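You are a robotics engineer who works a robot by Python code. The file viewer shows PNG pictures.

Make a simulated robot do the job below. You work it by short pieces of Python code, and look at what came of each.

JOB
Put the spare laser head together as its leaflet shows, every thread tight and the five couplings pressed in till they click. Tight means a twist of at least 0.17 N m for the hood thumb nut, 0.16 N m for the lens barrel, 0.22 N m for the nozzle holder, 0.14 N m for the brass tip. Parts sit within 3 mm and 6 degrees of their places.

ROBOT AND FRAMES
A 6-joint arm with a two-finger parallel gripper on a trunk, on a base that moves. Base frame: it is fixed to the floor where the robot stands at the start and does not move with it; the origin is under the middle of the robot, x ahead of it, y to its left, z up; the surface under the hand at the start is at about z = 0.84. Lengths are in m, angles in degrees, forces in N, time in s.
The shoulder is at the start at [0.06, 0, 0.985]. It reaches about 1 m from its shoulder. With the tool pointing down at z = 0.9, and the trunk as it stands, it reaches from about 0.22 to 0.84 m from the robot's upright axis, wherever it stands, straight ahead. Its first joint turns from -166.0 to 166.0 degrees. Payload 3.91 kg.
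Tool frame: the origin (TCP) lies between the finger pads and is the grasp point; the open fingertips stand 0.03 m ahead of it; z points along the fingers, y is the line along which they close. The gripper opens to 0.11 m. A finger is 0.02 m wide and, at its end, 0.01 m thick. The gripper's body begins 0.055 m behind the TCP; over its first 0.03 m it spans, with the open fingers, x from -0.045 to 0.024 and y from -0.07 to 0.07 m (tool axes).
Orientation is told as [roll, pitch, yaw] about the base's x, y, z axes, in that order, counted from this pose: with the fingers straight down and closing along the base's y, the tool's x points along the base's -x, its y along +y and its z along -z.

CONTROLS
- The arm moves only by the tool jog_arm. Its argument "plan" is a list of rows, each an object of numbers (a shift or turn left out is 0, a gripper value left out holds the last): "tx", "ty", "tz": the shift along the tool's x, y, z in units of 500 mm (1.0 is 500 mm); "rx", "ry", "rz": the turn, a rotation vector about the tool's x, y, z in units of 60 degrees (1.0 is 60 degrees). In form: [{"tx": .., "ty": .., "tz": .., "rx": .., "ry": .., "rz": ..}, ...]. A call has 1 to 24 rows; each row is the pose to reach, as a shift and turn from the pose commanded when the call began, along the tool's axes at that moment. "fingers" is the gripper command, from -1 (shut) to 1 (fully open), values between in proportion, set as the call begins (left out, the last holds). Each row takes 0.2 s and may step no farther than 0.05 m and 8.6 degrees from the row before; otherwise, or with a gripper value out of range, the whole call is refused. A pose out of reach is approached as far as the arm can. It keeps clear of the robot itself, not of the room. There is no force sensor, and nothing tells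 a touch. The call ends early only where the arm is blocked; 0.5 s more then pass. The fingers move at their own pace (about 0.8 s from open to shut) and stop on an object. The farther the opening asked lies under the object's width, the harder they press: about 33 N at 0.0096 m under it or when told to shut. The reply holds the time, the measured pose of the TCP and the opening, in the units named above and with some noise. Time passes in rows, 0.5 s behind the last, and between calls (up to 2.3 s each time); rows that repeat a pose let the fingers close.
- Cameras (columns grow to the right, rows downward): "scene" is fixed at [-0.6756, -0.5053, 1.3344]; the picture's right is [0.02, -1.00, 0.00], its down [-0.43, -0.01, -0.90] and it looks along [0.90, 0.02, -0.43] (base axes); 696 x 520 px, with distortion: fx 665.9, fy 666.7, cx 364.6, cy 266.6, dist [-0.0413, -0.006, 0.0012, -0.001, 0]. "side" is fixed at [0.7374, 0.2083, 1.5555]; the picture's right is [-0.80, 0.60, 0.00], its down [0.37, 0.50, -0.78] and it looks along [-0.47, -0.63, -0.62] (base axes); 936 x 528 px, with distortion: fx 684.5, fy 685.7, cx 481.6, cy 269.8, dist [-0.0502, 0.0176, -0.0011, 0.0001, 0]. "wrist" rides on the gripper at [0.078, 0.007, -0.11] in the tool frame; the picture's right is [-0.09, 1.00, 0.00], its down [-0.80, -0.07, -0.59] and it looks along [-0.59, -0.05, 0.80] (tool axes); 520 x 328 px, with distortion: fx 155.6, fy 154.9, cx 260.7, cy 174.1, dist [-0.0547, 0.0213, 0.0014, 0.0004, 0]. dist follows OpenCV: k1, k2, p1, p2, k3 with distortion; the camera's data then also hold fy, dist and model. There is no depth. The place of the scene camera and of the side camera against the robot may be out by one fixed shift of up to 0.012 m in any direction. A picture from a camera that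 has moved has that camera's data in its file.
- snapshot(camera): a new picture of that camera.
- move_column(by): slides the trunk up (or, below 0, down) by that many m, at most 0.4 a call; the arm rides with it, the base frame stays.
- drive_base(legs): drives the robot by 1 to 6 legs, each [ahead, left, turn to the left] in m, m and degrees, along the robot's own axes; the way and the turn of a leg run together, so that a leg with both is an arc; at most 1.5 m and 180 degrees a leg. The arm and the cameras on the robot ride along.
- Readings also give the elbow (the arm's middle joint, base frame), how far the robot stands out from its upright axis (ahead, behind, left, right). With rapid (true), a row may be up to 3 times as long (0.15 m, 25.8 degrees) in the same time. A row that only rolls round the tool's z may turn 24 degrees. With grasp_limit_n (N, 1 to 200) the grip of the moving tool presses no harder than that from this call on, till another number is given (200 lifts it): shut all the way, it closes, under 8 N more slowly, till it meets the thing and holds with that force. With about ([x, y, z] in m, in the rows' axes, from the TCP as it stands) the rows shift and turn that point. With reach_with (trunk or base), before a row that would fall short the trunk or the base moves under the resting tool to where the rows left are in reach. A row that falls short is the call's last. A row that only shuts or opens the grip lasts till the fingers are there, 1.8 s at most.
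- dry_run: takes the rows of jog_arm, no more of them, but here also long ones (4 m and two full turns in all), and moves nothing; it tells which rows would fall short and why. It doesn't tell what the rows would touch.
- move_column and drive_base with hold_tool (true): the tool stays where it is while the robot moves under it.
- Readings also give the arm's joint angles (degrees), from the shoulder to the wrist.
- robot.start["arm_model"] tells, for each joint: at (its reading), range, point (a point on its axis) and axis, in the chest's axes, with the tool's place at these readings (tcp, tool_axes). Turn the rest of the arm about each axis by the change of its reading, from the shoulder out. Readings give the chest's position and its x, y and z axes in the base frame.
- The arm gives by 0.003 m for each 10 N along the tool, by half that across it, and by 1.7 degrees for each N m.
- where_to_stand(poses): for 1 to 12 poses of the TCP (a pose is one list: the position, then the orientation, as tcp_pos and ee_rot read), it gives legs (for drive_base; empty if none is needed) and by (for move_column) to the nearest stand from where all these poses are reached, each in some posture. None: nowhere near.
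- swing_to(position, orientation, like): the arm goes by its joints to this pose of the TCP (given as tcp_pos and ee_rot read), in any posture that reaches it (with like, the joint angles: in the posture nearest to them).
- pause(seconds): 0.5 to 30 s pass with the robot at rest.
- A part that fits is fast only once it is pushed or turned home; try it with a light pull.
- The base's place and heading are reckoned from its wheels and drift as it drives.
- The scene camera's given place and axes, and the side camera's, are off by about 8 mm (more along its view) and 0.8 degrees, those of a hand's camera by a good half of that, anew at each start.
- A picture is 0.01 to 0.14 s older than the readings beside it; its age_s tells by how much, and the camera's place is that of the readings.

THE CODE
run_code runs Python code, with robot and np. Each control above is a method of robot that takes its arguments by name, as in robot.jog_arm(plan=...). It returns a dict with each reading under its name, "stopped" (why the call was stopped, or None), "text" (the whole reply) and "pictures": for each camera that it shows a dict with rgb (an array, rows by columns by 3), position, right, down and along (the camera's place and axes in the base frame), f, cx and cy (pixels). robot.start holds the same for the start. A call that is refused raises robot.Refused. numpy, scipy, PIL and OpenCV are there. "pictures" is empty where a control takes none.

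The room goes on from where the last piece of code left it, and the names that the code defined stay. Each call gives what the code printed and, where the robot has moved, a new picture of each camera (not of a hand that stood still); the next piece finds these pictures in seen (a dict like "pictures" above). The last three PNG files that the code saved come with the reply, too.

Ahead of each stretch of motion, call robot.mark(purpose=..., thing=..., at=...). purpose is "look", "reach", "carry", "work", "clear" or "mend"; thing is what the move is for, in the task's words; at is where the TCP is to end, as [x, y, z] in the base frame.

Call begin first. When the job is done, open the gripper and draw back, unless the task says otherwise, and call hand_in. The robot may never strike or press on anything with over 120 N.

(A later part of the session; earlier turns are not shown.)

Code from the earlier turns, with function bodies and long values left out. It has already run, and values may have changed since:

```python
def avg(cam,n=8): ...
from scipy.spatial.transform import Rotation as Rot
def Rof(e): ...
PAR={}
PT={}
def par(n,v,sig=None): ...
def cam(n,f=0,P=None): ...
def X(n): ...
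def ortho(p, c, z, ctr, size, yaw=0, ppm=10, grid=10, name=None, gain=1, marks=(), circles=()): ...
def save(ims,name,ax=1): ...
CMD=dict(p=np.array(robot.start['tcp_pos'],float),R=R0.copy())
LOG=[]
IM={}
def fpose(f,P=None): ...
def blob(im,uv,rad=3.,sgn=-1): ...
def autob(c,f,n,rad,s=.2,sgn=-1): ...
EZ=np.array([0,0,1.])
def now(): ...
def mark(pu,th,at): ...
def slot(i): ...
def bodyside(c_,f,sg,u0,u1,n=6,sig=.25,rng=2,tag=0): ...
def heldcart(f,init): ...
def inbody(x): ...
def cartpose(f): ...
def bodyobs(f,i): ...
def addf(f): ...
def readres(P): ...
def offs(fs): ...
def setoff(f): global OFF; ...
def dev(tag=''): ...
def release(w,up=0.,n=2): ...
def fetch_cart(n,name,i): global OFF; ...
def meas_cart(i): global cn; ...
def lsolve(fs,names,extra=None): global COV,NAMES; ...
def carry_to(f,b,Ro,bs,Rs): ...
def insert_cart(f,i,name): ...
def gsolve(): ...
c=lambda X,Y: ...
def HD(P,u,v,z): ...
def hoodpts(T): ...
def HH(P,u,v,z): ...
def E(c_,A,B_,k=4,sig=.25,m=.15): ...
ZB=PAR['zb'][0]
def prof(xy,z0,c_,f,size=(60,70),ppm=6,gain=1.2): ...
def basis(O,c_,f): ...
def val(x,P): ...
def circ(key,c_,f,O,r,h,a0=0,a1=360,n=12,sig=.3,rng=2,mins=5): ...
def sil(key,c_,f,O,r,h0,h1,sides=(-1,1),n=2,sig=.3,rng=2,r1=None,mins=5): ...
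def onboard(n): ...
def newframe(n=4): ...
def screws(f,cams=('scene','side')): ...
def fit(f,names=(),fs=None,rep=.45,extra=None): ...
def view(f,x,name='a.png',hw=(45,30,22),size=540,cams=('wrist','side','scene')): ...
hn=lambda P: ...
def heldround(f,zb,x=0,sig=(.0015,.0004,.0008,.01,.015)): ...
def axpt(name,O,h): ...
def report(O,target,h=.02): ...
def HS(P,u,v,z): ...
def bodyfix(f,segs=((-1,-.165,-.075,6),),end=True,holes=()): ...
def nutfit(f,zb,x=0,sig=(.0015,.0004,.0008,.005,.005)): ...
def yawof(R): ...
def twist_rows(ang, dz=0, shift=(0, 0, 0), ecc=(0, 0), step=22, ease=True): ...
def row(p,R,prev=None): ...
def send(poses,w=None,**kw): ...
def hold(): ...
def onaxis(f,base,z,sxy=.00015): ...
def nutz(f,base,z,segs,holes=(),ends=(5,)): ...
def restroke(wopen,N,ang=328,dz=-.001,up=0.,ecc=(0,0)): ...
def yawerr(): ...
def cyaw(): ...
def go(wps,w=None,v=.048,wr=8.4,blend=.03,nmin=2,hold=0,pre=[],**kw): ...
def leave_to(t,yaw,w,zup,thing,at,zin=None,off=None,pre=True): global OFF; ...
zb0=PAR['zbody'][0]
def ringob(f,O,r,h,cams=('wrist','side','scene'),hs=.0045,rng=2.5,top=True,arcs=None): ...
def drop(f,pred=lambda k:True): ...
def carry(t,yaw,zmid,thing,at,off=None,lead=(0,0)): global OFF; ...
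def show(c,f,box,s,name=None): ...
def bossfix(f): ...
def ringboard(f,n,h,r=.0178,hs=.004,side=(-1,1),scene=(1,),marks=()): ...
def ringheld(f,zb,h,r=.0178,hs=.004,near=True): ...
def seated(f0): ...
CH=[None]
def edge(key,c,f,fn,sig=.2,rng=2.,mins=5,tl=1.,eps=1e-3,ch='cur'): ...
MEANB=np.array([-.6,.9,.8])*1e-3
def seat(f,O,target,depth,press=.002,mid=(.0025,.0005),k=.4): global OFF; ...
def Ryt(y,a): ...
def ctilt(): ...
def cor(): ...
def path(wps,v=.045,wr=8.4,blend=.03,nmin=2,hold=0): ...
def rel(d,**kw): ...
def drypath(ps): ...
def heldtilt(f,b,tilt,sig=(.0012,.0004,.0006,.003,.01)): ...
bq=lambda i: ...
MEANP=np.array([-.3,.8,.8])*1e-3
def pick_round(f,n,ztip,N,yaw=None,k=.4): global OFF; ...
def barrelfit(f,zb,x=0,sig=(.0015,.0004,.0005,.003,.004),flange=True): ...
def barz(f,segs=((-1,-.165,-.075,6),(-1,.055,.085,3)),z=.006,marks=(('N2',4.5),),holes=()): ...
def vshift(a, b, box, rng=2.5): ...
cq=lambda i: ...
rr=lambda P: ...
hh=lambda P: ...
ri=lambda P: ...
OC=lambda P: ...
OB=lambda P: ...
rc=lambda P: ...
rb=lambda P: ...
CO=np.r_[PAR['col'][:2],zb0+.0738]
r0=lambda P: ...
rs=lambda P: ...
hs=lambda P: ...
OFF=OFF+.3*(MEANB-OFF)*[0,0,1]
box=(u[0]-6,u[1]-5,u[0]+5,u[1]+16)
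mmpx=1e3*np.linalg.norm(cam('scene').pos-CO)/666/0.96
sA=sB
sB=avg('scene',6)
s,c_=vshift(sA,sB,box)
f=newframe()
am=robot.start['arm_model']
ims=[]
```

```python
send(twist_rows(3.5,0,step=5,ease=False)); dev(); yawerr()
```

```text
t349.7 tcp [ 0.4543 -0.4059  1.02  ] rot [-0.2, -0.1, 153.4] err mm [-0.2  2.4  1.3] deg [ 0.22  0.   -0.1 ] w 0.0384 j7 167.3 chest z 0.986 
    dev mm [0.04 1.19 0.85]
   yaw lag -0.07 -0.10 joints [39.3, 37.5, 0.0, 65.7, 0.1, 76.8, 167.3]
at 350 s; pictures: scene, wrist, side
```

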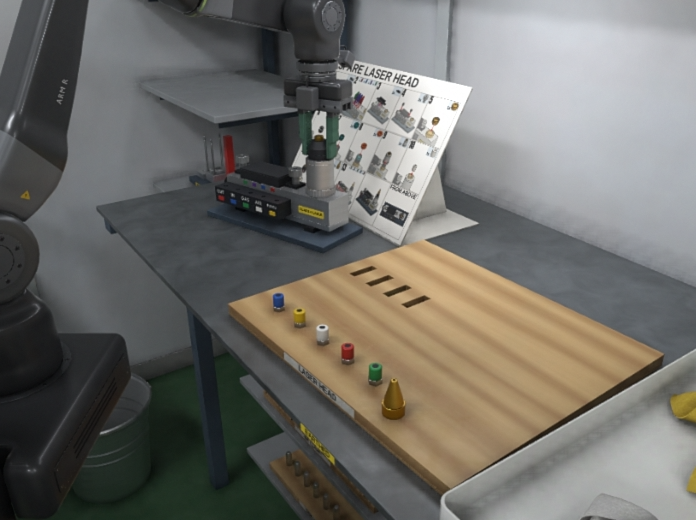

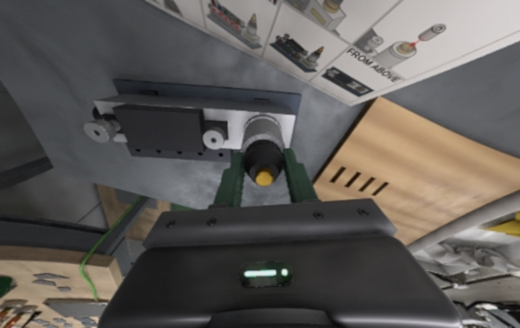

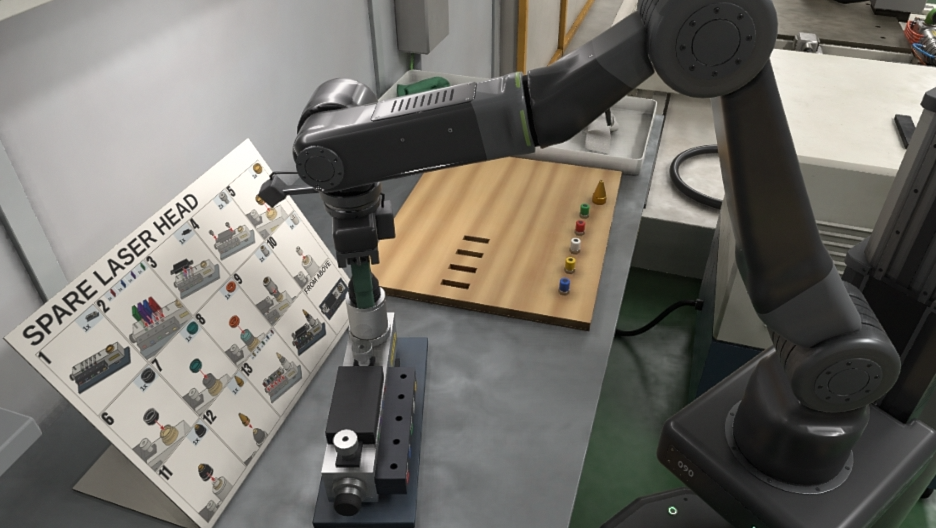

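```python
send(twist_rows(3.5,0,step=5,ease=False)); dev(); yawerr()
print([robot.snapshot(camera='wrist').get('gripper_width') for i in range(6)])
```

```text
t350.3 tcp [ 0.4549 -0.4062  1.0194] rot [-0.3, -0.1, 150.1] err mm [0.4 2.1 0.7] deg [ 0.31 -0.06  0.1 ] w 0.0381 j7 170.5 chest z 0.9861 
    dev mm [ 0.06  1.3  -0.03]
   yaw lag 0.13 0.10 joints [39.4, 37.6, 0.0, 65.6, 0.3, 76.8, 170.5]
[None, None, None, None, None, None]
at 350 s; pictures: scene, wrist, side
```

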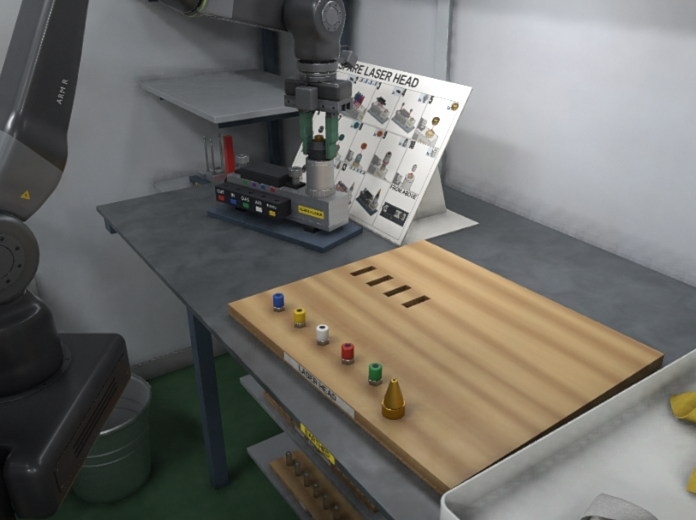

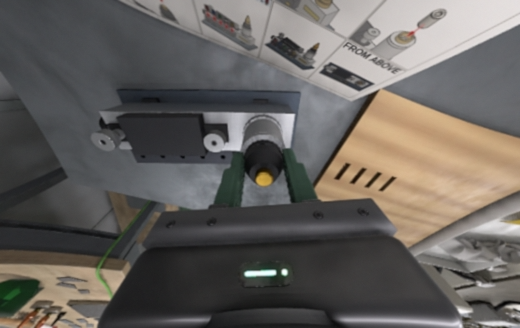

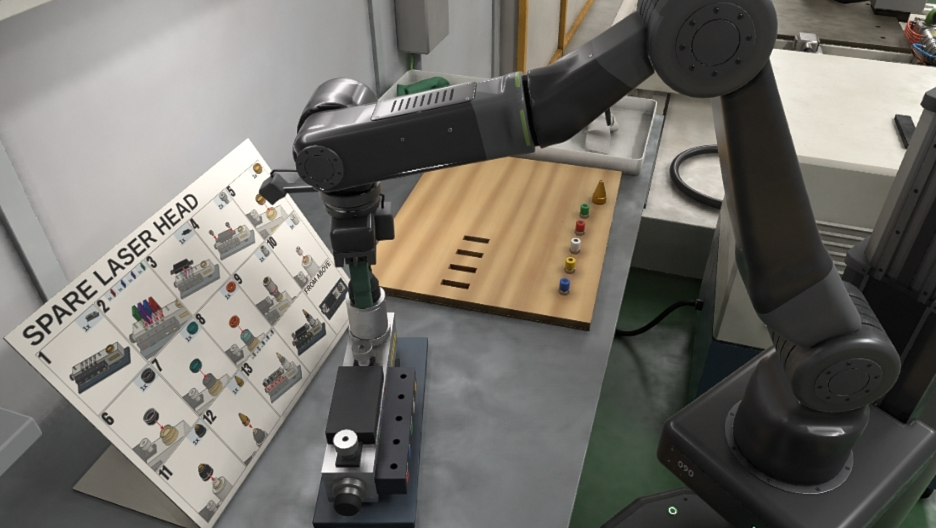

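```python
send(hold()+twist_rows(-180,0,step=23.5),.052); yawerr()
send(hold()+twist_rows(7,0,step=4,ease=False),0,grasp_limit_n=29); dev(); lag=yawerr()
if lag<.6:
    send(twist_rows(6,0,step=4,ease=False)); dev(); lag=yawerr()
```

```text
t353.1 tcp [ 0.4529 -0.4074  1.0198] rot [0.0, 0.2, -29.7] err mm [-1.6  0.9  1.1] deg [0.1  0.17 0.3 ] w 0.0521 j7 -9.6 chest z 0.986 
   yaw lag 0.38 0.30 joints [39.3, 37.5, 0.0, 65.6, 0.0, 76.9, -9.6]
t355.3 tcp [ 0.455  -0.4071  1.0192] rot [0.2, 0.4, -36.1] err mm [0.5 1.2 0.5] deg [0.4 0.2 0.9] w 0.0385 j7 -3.2 chest z 0.986 
    dev mm [0.   0.72 0.52]
   yaw lag 0.89 0.90 joints [39.3, 37.7, 0.0, 65.4, 0.1, 77.4, -3.2]
at 355 s; pictures: scene, wrist, side
```

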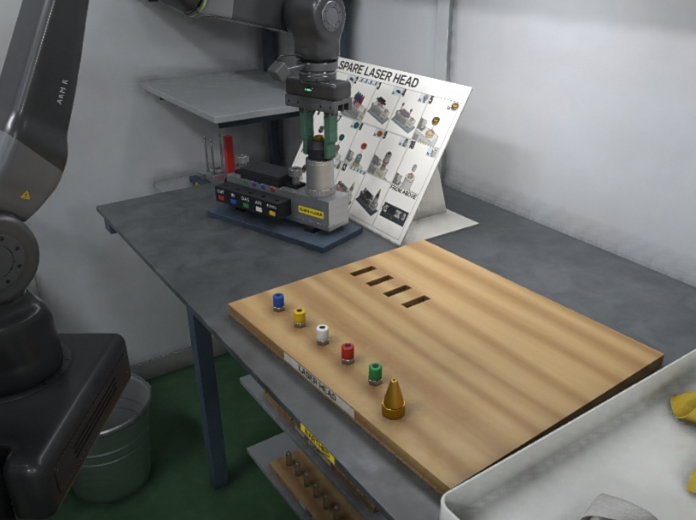

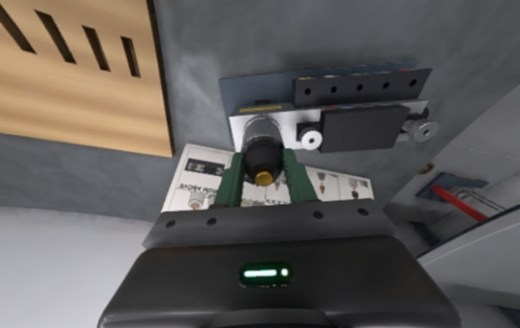

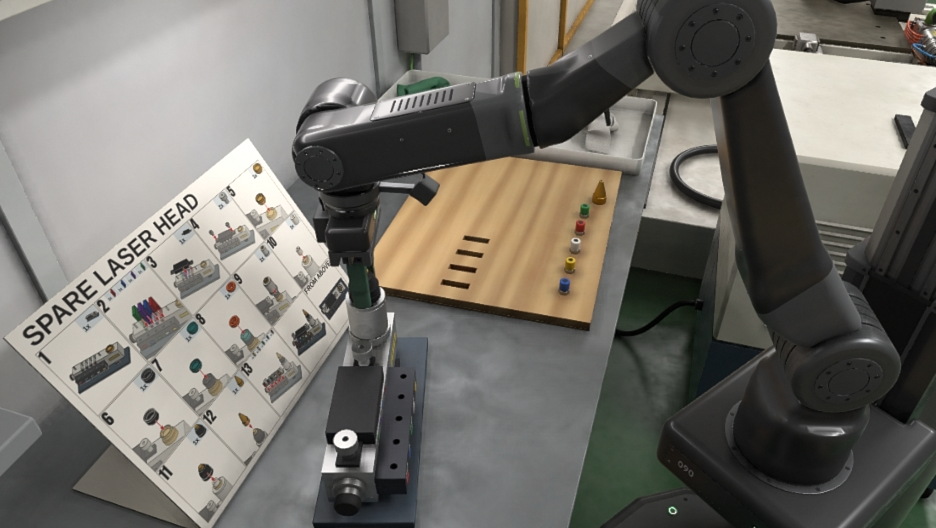

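```python
t=np.r_[X('tip')[:2],ZB+.054]
leave_to(t,35,.054,1.078,'brass tip',np.r_[X('tip')[:2],ZB+.033],off=MEANP.copy(),zin=t[2]+.052)
f=newframe(); screws(f); fit(f)
view(f,np.r_[X('tip')[:2],ZB+.02],hw=(50,30,36))
save([prof(CO,zb0+.085,'scene',f,(70,70),8,1.5),prof(CO,zb0+.085,'side',f,(70,70),8,1.6)],'b.png')
```

```text
t360.1 tcp [-0.0916 -0.5239  0.9103] rot [0.3, -0.2, 34.9] err mm [-1.   1.9 -0.5] deg [ 0.36  0.01 -0.1 ] w 0.0544 j7 -134.0 chest z 0.9855 
    dev mm [ 0.51  1.51 -1.64]
frame 71 cam-derived [-0.0887 -0.5226  0.9094] [ 0.305  -0.1643 34.7843]
  out scene s-2 [0.5261 1.5697]
71 true-cmd [ 0.31  2.49 -0.78] true-read [ 1.3   0.64 -0.27] rot [ 0.29 -0.03 -0.14]
at 360 s; pictures: scene, wrist, side, a.png, b.png
```

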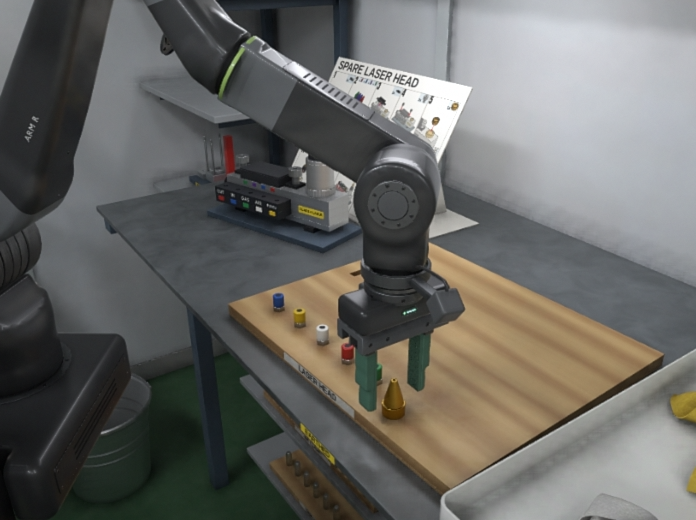

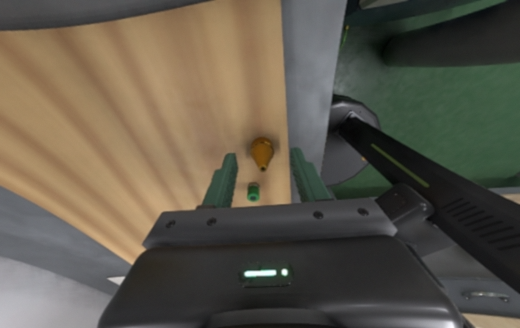

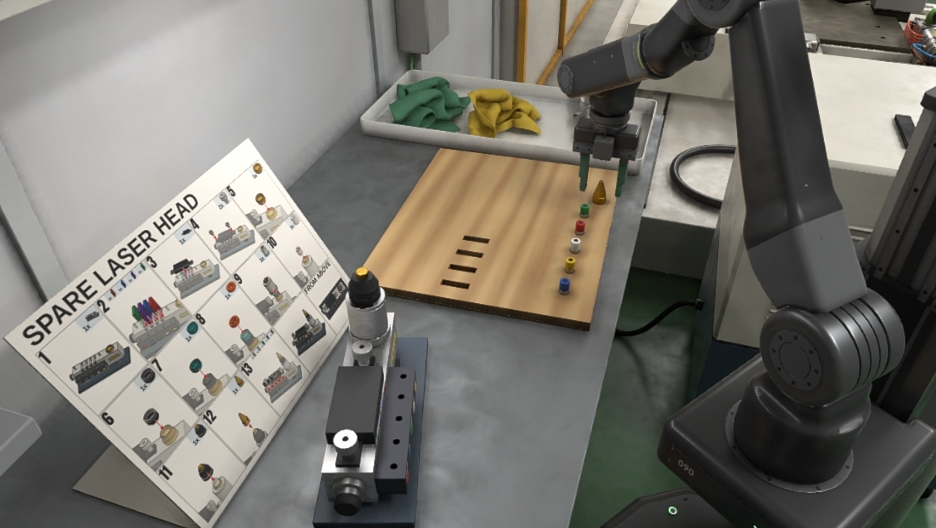

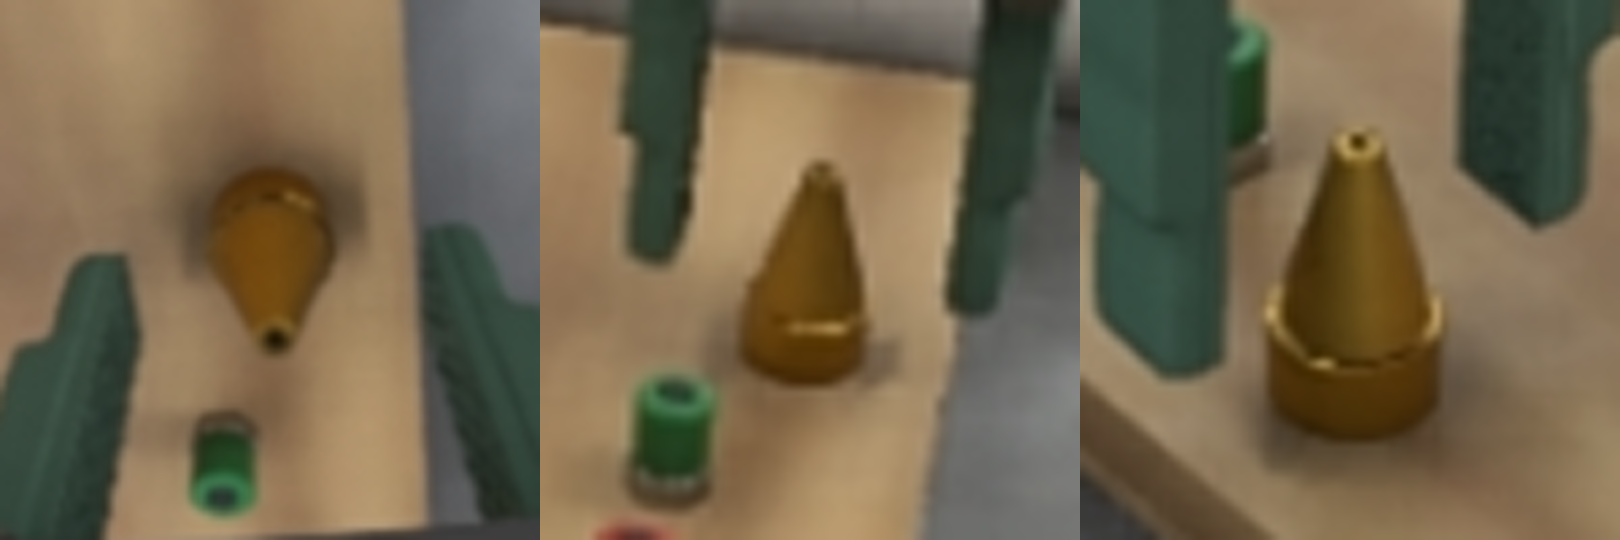

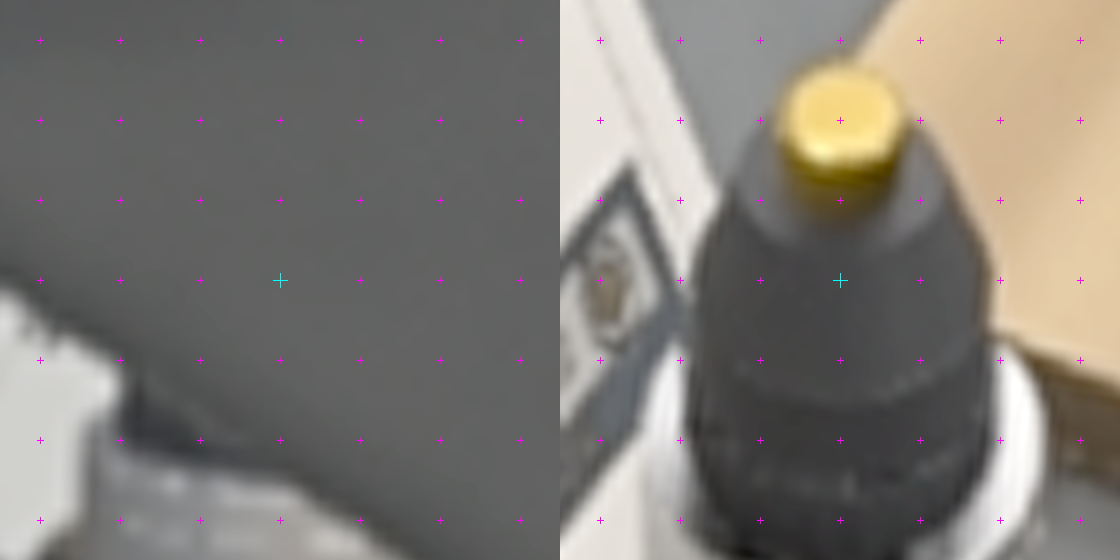

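```python
O=onboard('tip')
par('tip_r',[.01275,.0436],np.array([.0004,.001]))
tr=lambda P:P['tip_r'][0]; th=lambda P:P['tip_r'][1]
PT['tiphole']=('w',lambda P,w:np.r_[P['tip'][:2],P['zb'][0]+P['tip_r'][1]])
CH[0]=(0,0,1)
circ('t_b','wrist',f,O,tr,.0005,-70,70,7,.25)
for c_ in('scene','side'):
    sil('t',c_,f,O,tr,.003,.009); circ('t_b',c_,f,O,tr,.0005,-60,60,5,.3)
CH[0]=None
print(autob('wrist',f,'tiphole',1.8,.2),autob('scene',f,'tiphole',1.4,.3))
old=PAR['tip'].copy()
fit(f,['tip','tip_r']); PAR['tip'][2]=old[2]
print(old,PAR['tip'],PAR['tip_r'])
view(f,np.r_[X('tip')[:2],ZB+.02],hw=(30,20,26))
```

```text
[-0.14 -0.38] [-0.03  0.04]
  out scene s-2 [0.5361 1.6216]
71 true-cmd [ 0.07  2.5  -0.72] true-read [ 1.06  0.65 -0.21] rot [ 0.29 -0.01 -0.14]
[-0.0909 -0.525   0.9012] [-0.0914 -0.5251  0.9012] [0.013  0.0437]
at 360 s; pictures: a.png
```

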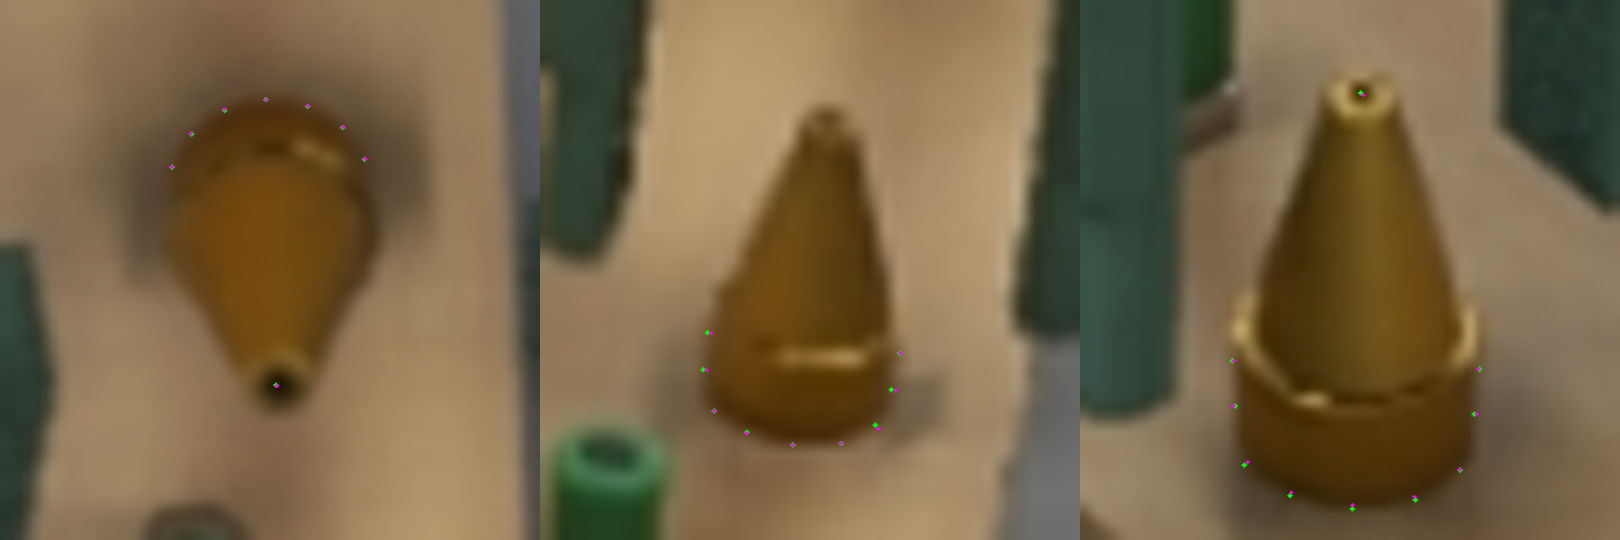

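```python
mark('reach','brass tip',np.r_[X('tip')[:2],ZB+.033])
fg,zb_=pick_round(f,'tip',.0025,20)
view(fg,np.r_[X('tip')[:2],ZB+.02],hw=(40,24,28))
```

```text
OFF [ 0.0729  2.4958 -0.7155]
t361.1 tcp [-0.0918 -0.5265  0.8914] rot [0.3, -0.2, 34.9] err mm [-0.5  0.5  0.6] deg [ 0.36  0.01 -0.1 ] w 0.0544 j7 -134.0 chest z 0.9855 
    dev mm [ 0.3  -1.38  1.22]
t362.9 tcp [-0.0925 -0.5254  0.8917] rot [0.0, 0.2, 34.9] err mm [-1.2  1.6  0.9] deg [-0.11  0.16 -0.1 ] w 0.0251 j7 -133.8 chest z 0.9855 
    dev mm [-0.31 -1.24  1.18]
frame 72 cam-derived [-0.0905 -0.527   0.8906] [ 0.2983  0.0988 34.8746]
  out side bs+2 [0.656  0.1776]
72 true-cmd [0.02 0.65 0.7 ] true-read [ 1.17 -0.92 -0.17] rot [ 0.03  0.18 -0.1 ]
grasp [-0.0007  0.0009  0.0339]
at 363 s; pictures: scene, wrist, side, a.png
```

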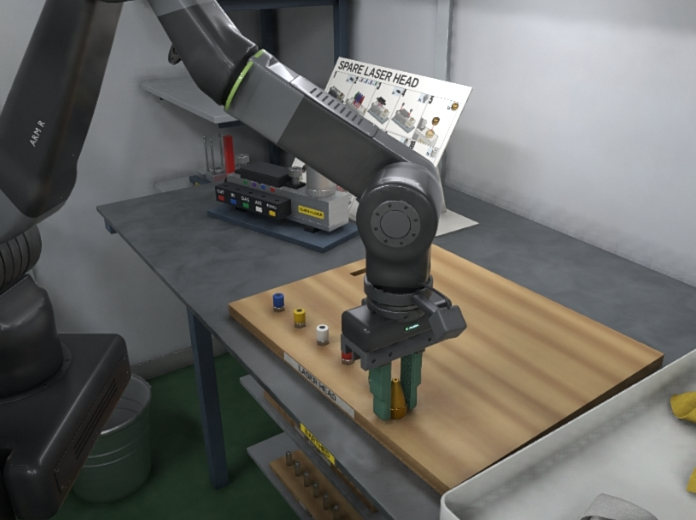

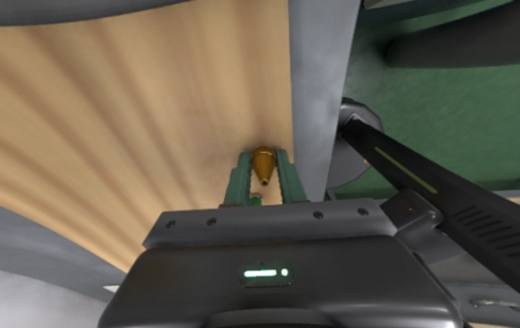

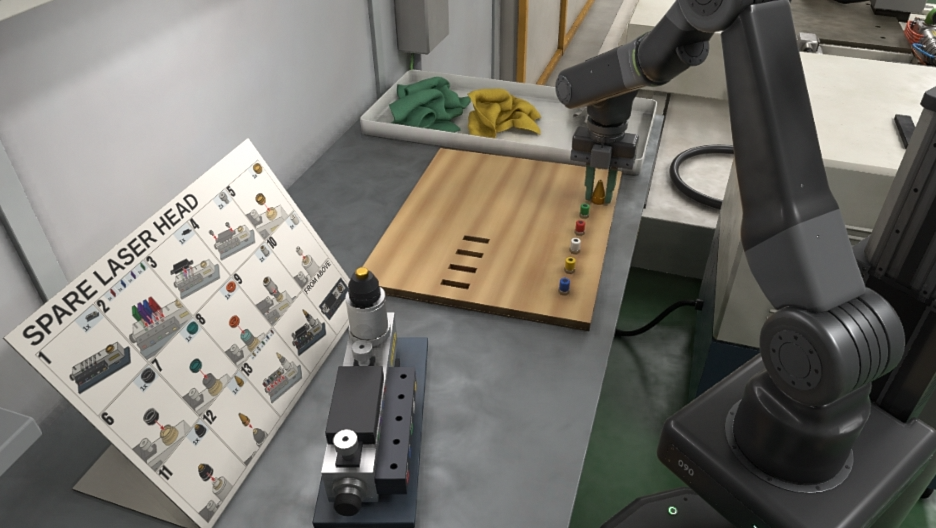

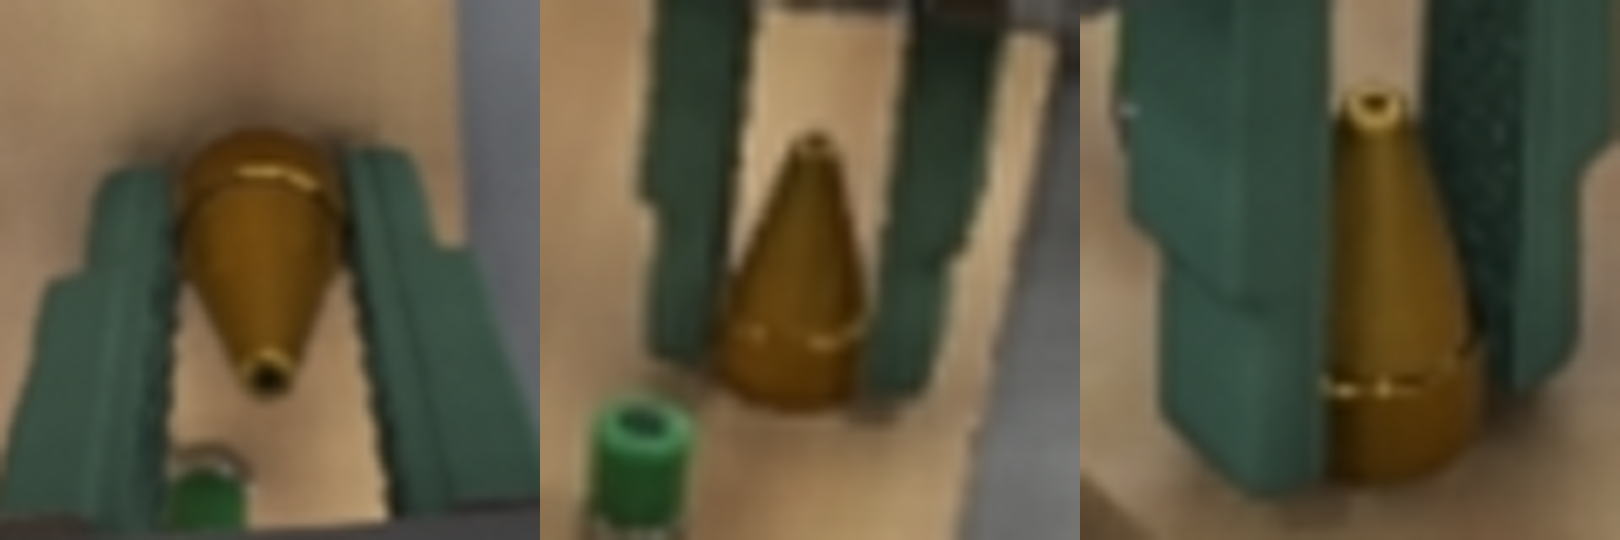

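```python
zc=zb_[2]
SO=np.r_[CO[:2],zb0+.1052]
t=SO+[0,0,zc+.005]
carry(t,125,1.092,'brass tip',SO+[0,0,zc-.005],off=np.array([0,.0013,.0002]),lead=(.07,.02))
f=newframe(); screws(f)
try: bodyfix(f,segs=((-1,-.165,-.075,6),(-1,.055,.085,3)))
except Exception as e: print('bodyfix',e)
fit(f)
view(f,SO+[0,0,.012],hw=(60,34,24))
```

```text
t367.3 tcp [ 0.4509 -0.4078  1.0616] rot [0.3, 0.0, 124.8] err mm [-3.8  0.4 -0.8] deg [-0.17  0.25 -0.2 ] w 0.025 j7 -164.2 chest z 0.984 
    dev mm [-2.93 -0.46 -0.96]
frame 73 cam-derived [ 0.4522 -0.4065  1.0614] [  0.4314  -0.0166 124.8819]
  out scene bs-2 [-0.1379  1.0067]
  out side bs+2 [ 0.5171 -0.6436]
73 true-cmd [-3.45  0.32 -0.82] true-read [ 0.35 -0.09 -0.04] rot [-0.15  0.35 -0.09]
at 367 s; pictures: scene, wrist, side, a.png
```

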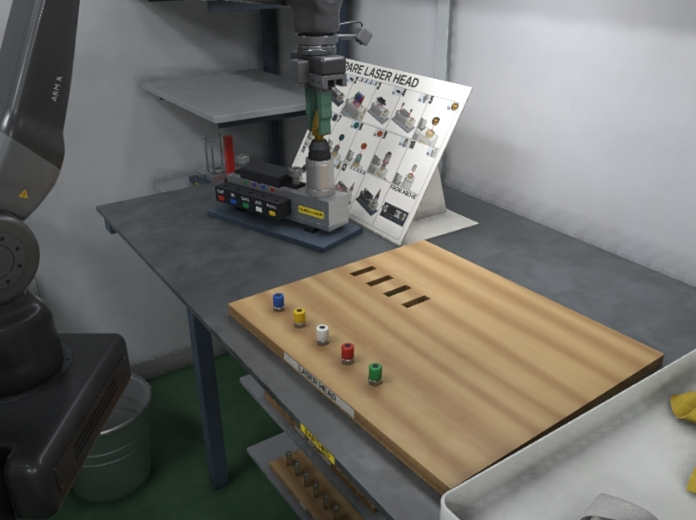

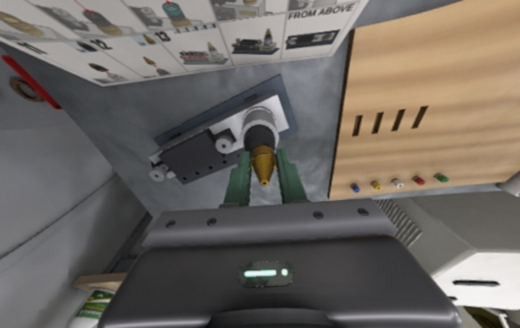

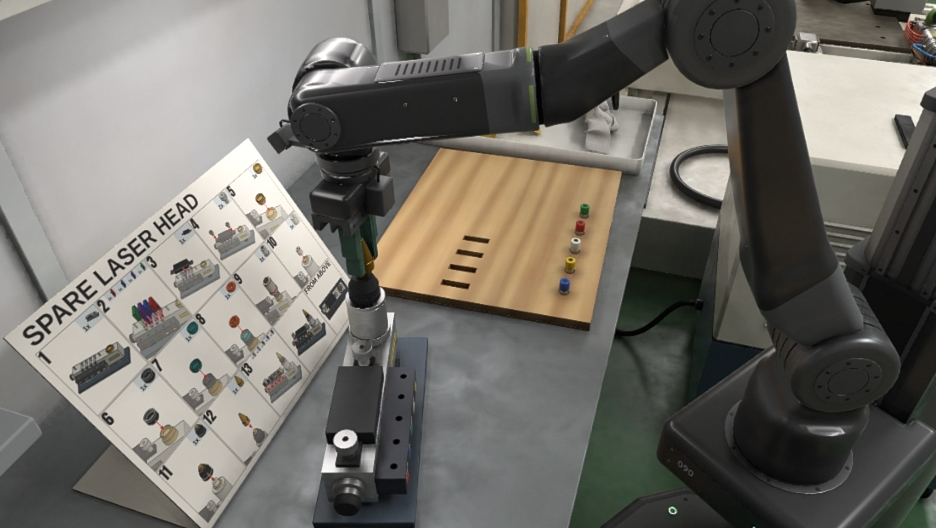

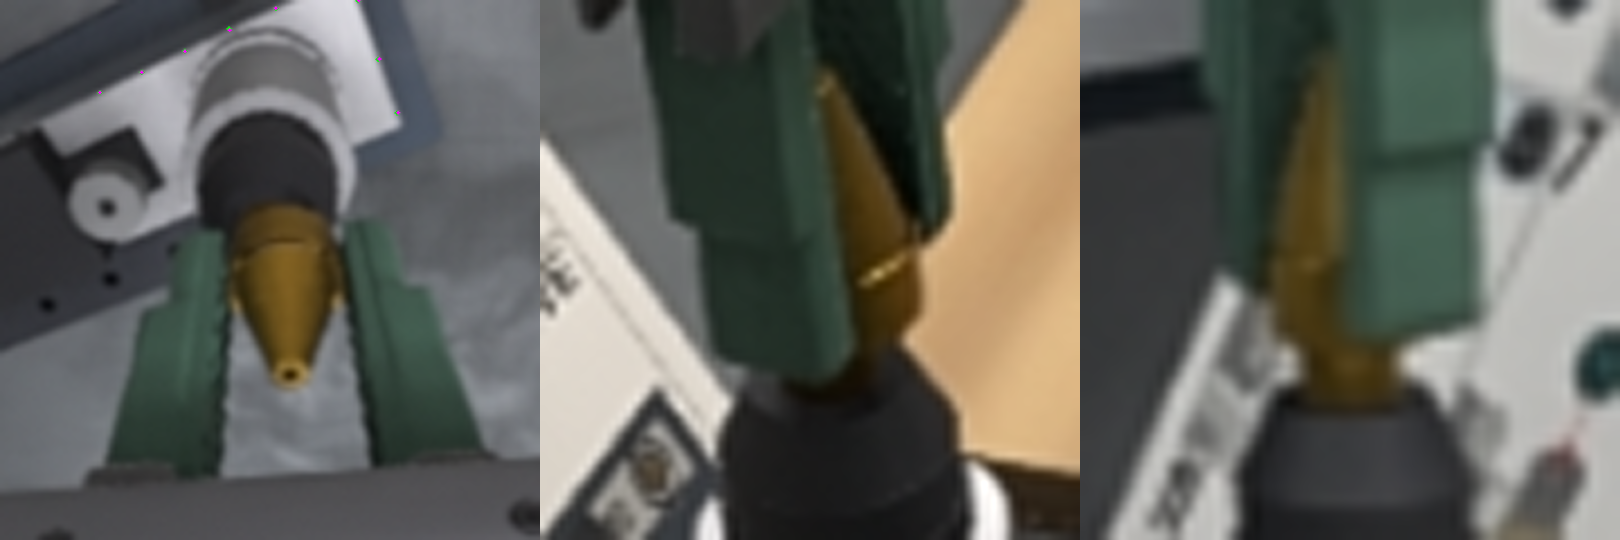

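```python
def fit_tip(f,x0,z0):
    O=heldround(f,z0,x=x0)
    axpt('th%d'%f,O,.0437); print(autob('wrist',f,'th%d'%f,1.8,.2))
    CH[0]=(1,0,-1)
    circ('t_b','wrist',f,O,.013,.0005,-50,50,5,.25)
    CH[0]=(0,0,1); sil('t','side',f,O,.013,.002,.008,sides=(1,)); sil('t','scene',f,O,.013,.001,.004,sides=(-1,))
    CH[0]=None
    OH=lambda P:(np.r_[P['col'][:2],zb0+.0666],EZ)
    circ('h_b','wrist',f,OH,.0199,.0008,-60,60,7,.25)
    fit(f,['hr%d'%f]); print(PAR['hr%d'%f]); report(O,SO)
    return O
O=fit_tip(f,zb_[0],zc)
view(f,SO+[0,0,.008],hw=(45,28,20))
save([prof(CO,zb0+.11,'scene',f,(70,70),8,1.5),prof(CO,zb0+.11,'side',f,(70,70),8,1.9)],'b.png')
```

```text
[-0.11 -0.45]
   ('t_b', 'wrist', 73) 5 mean -0.23 rms 0.45
  out scene bs-2 [-0.089  1.091]
  out side bs+2 [ 0.633  -0.6446]
73 true-cmd [-3.64  0.22 -0.92] true-read [ 0.16 -0.19 -0.15] rot [-0.15  0.35 -0.1 ]
[ 0.0003 -0.0004  0.0347  0.0053  0.022 ]
bottom [-2.968   2.0392  3.0927] tilt deg (u,v) [0.45 1.1 ]
at 367 s; pictures: a.png, b.png
```

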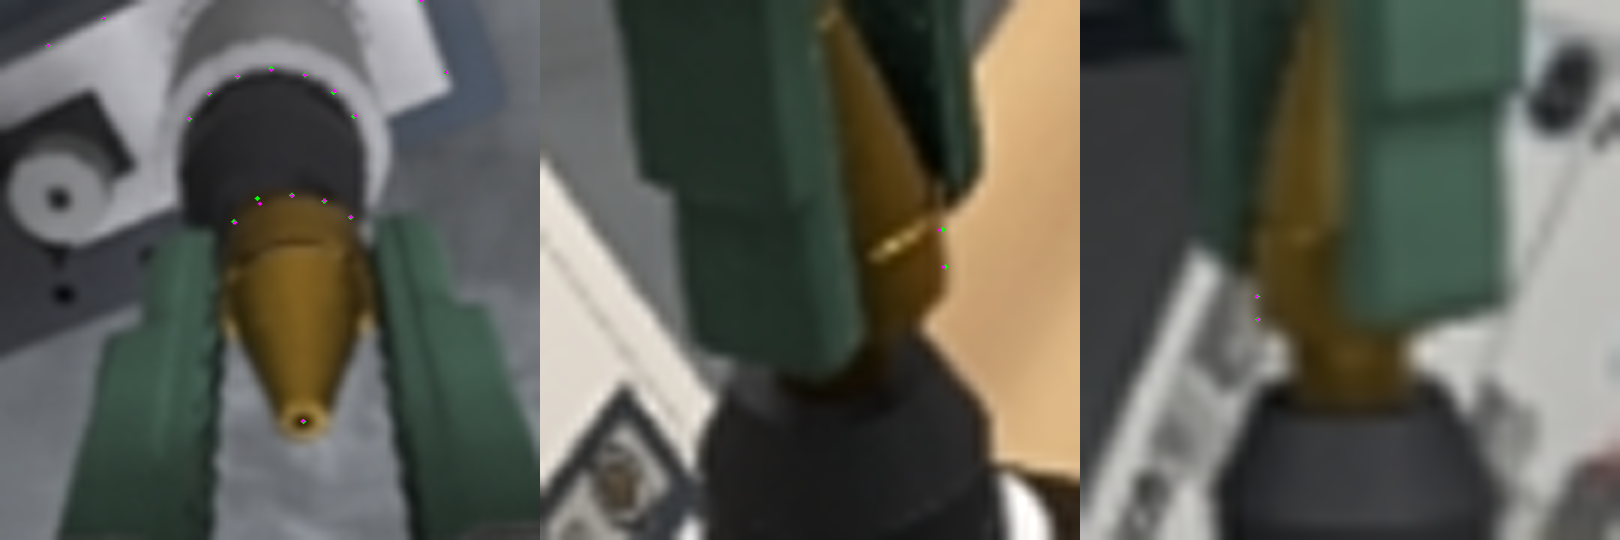

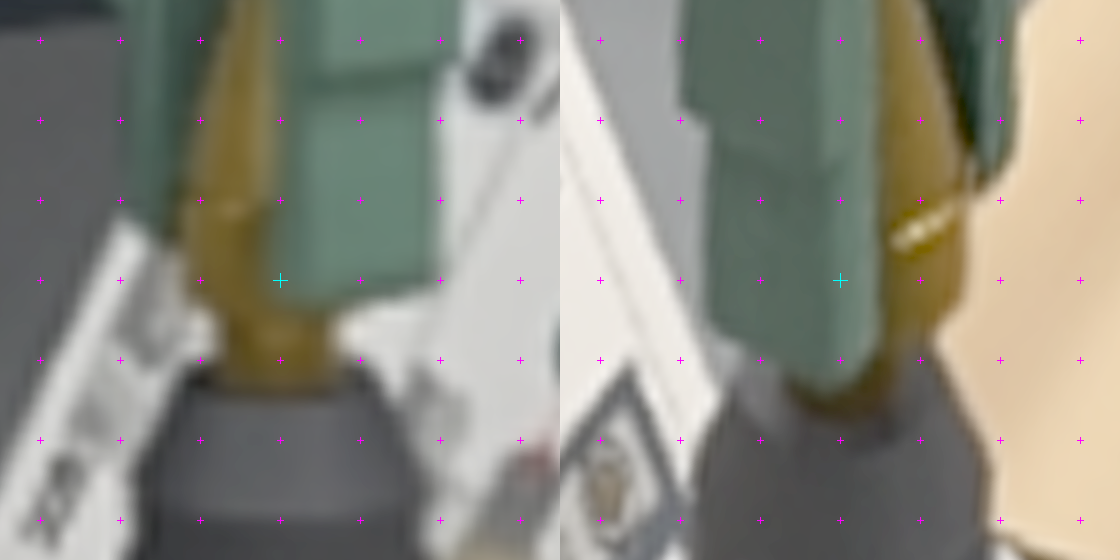

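```python
setoff(f); o,ax=O(PAR); d=.25*(MEANB-OFF)*[1,1,0]; OFF=OFF+d
c0=CMD['p']+(SO-o)-d; f0=f
send([((CMD['p']+c0+[0,0,.003])/2,CMD['R']),(c0+[0,0,.002],CMD['R'])]); dev()
f=newframe(); screws(f); bodyfix(f,segs=((-1,-.165,-.075,6),(-1,.055,.085,3))); fit(f)
O=fit_tip(f,0,.0343)
view(f,SO+[0,0,.008],hw=(45,28,20))
save([prof(CO,zb0+.11,'scene',f,(70,70),8,1.5),prof(CO,zb0+.11,'side',f,(70,70),8,1.9)],'b.png')
```

```text
OFF [-3.6389  0.2228 -0.9232]
t368.0 tcp [ 0.4561 -0.4063  1.0616] rot [0.3, -0.1, 124.8] err mm [-1.2  0.9  0.3] deg [-0.09  0.3  -0.2 ] w 0.025 j7 -163.8 chest z 0.984 
    dev mm [1.37 0.87 0.75]
frame 74 cam-derived [ 0.4552 -0.4051  1.0604] [  0.4852  -0.0187 124.9601]
74 true-cmd [-1.59  0.75 -0.26] true-read [-0.36 -0.14 -0.58] rot [-0.16  0.35 -0.08]
[-0.05  0.42]
74 true-cmd [-1.67  0.64 -0.34] true-read [-0.43 -0.25 -0.66] rot [-0.15  0.35 -0.08]
[-0.     -0.0001  0.0343  0.0007  0.0093]
bottom [ 0.7893 -0.4545  2.9397] tilt deg (u,v) [0.47 0.32]
at 368 s; pictures: scene, wrist, side, a.png, b.png
```

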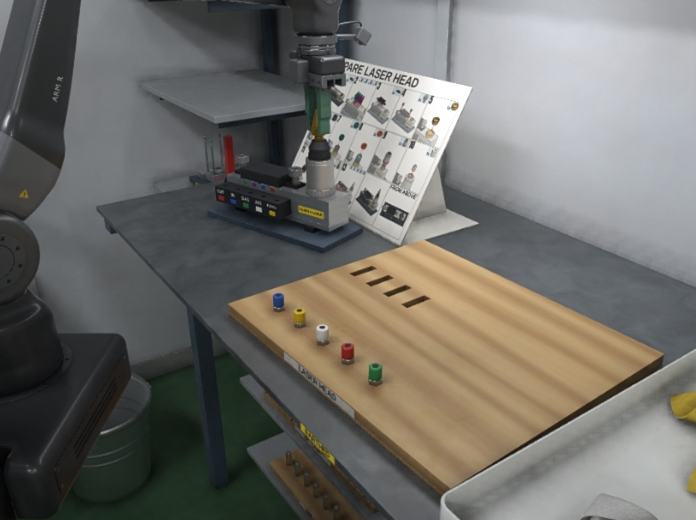

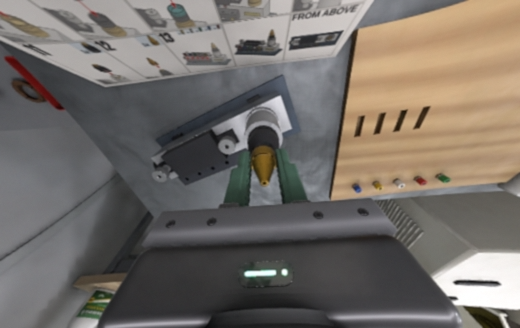

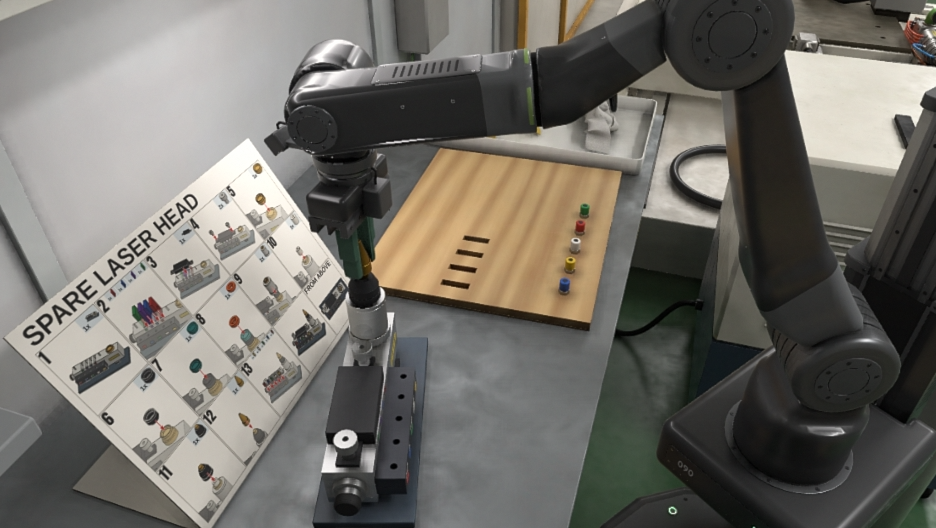

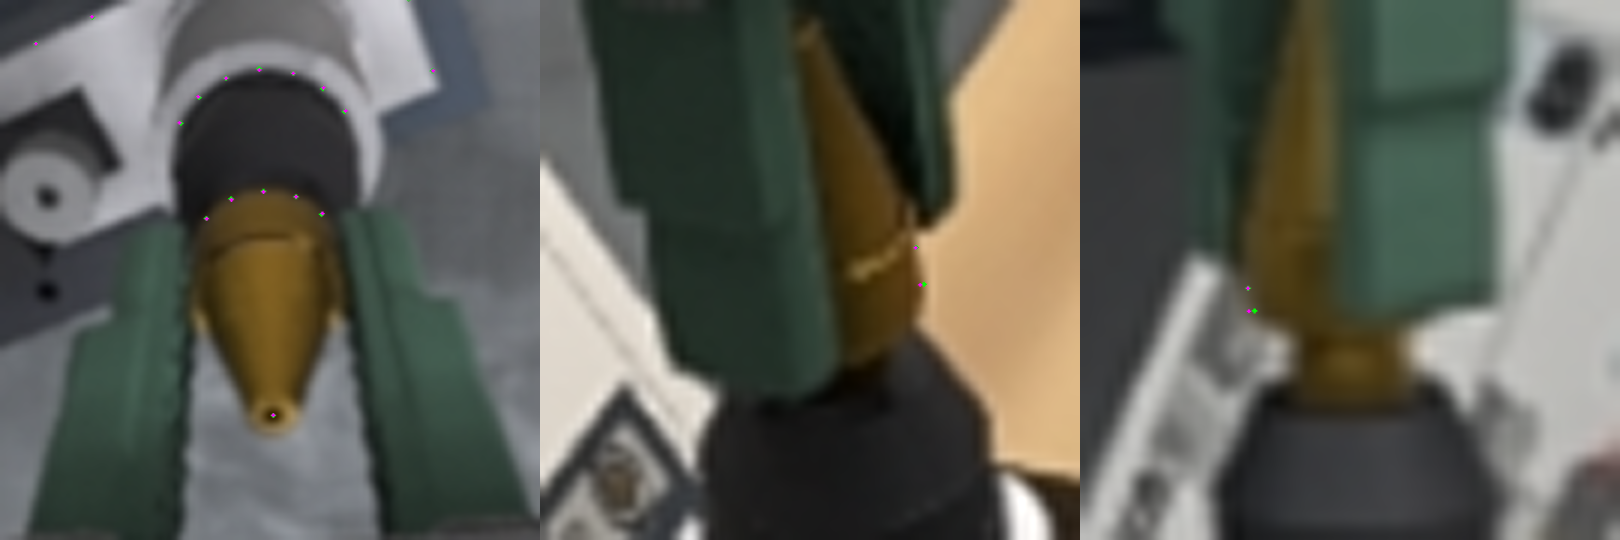

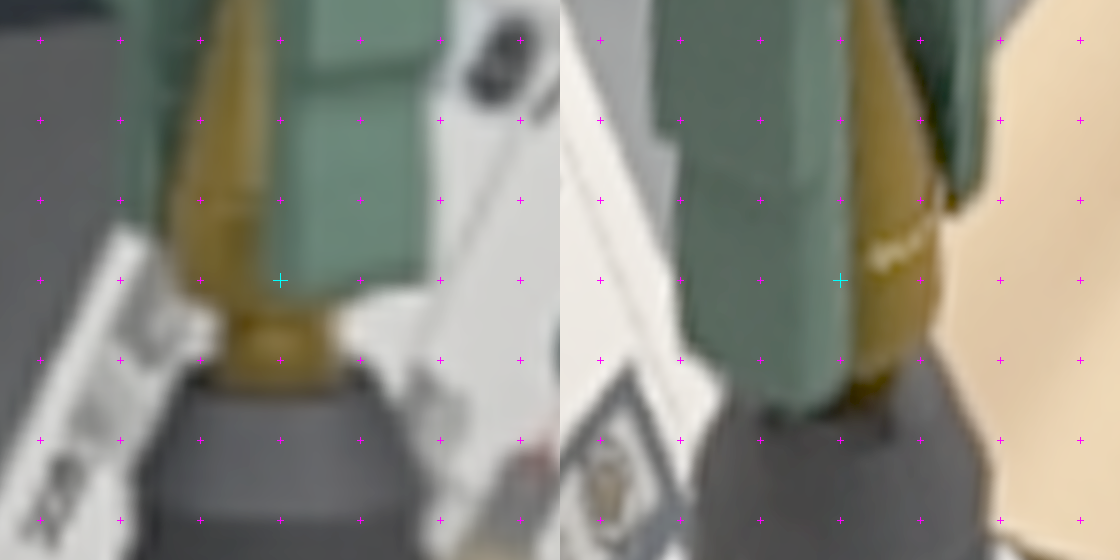

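```python
f0=f
seat(f,O,SO,.0045,press=.001,mid=(.0012,),k=.35)
f=newframe(); screws(f); bodyfix(f,segs=((-1,-.165,-.075,6),(-1,.055,.085,3))); fit(f)
p,R=fpose(f); b=p+R@PAR['hr%d'%f0][:3]; print('bottom vs stud top',inbody(b)-inbody(SO))
O=fit_tip(f,0,.0343)
save([prof(CO,zb0+.11,'scene',f,(70,70),8,1.5),prof(CO,zb0+.11,'side',f,(70,70),8,1.9)],'b.png')
view(f,SO+[0,0,.008],hw=(45,28,20))
```

```text
OFF [-1.6682  0.6363 -0.3428]
t369.1 tcp [ 0.4553 -0.4062  1.0542] rot [0.3, 0.1, 124.8] err mm [-0.8  1.5  1.4] deg [-0.25  0.19 -0.2 ] w 0.025 j7 -163.8 chest z 0.9841 
    dev mm [0.42 0.8  1.65]
frame 75 cam-derived [ 0.4548 -0.4056  1.0539] [  0.4357   0.1474 124.7969]
  out side bs+2 [-0.9844  0.3858]
  out side bs-2 [ 0.6044 -0.1335]
75 true-cmd [-1.6   0.93  1.82] true-read [-0.77 -0.52  0.46] rot [-0.29  0.22 -0.13]
bottom vs stud top [-0.0312  0.2527 -3.3365]
[-0.01  0.11]
  out side bs+2 [-1.067   0.4255]
75 true-cmd [-1.56  0.81  1.71] true-read [-0.73 -0.64  0.35] rot [-0.28  0.22 -0.12]
[ 0.0004 -0.0001  0.0344  0.0008  0.0122]
bottom [-0.2916 -0.1976 -3.5426] tilt deg (u,v) [0.54 0.66]
at 369 s; pictures: scene, wrist, side, b.png, a.png
```

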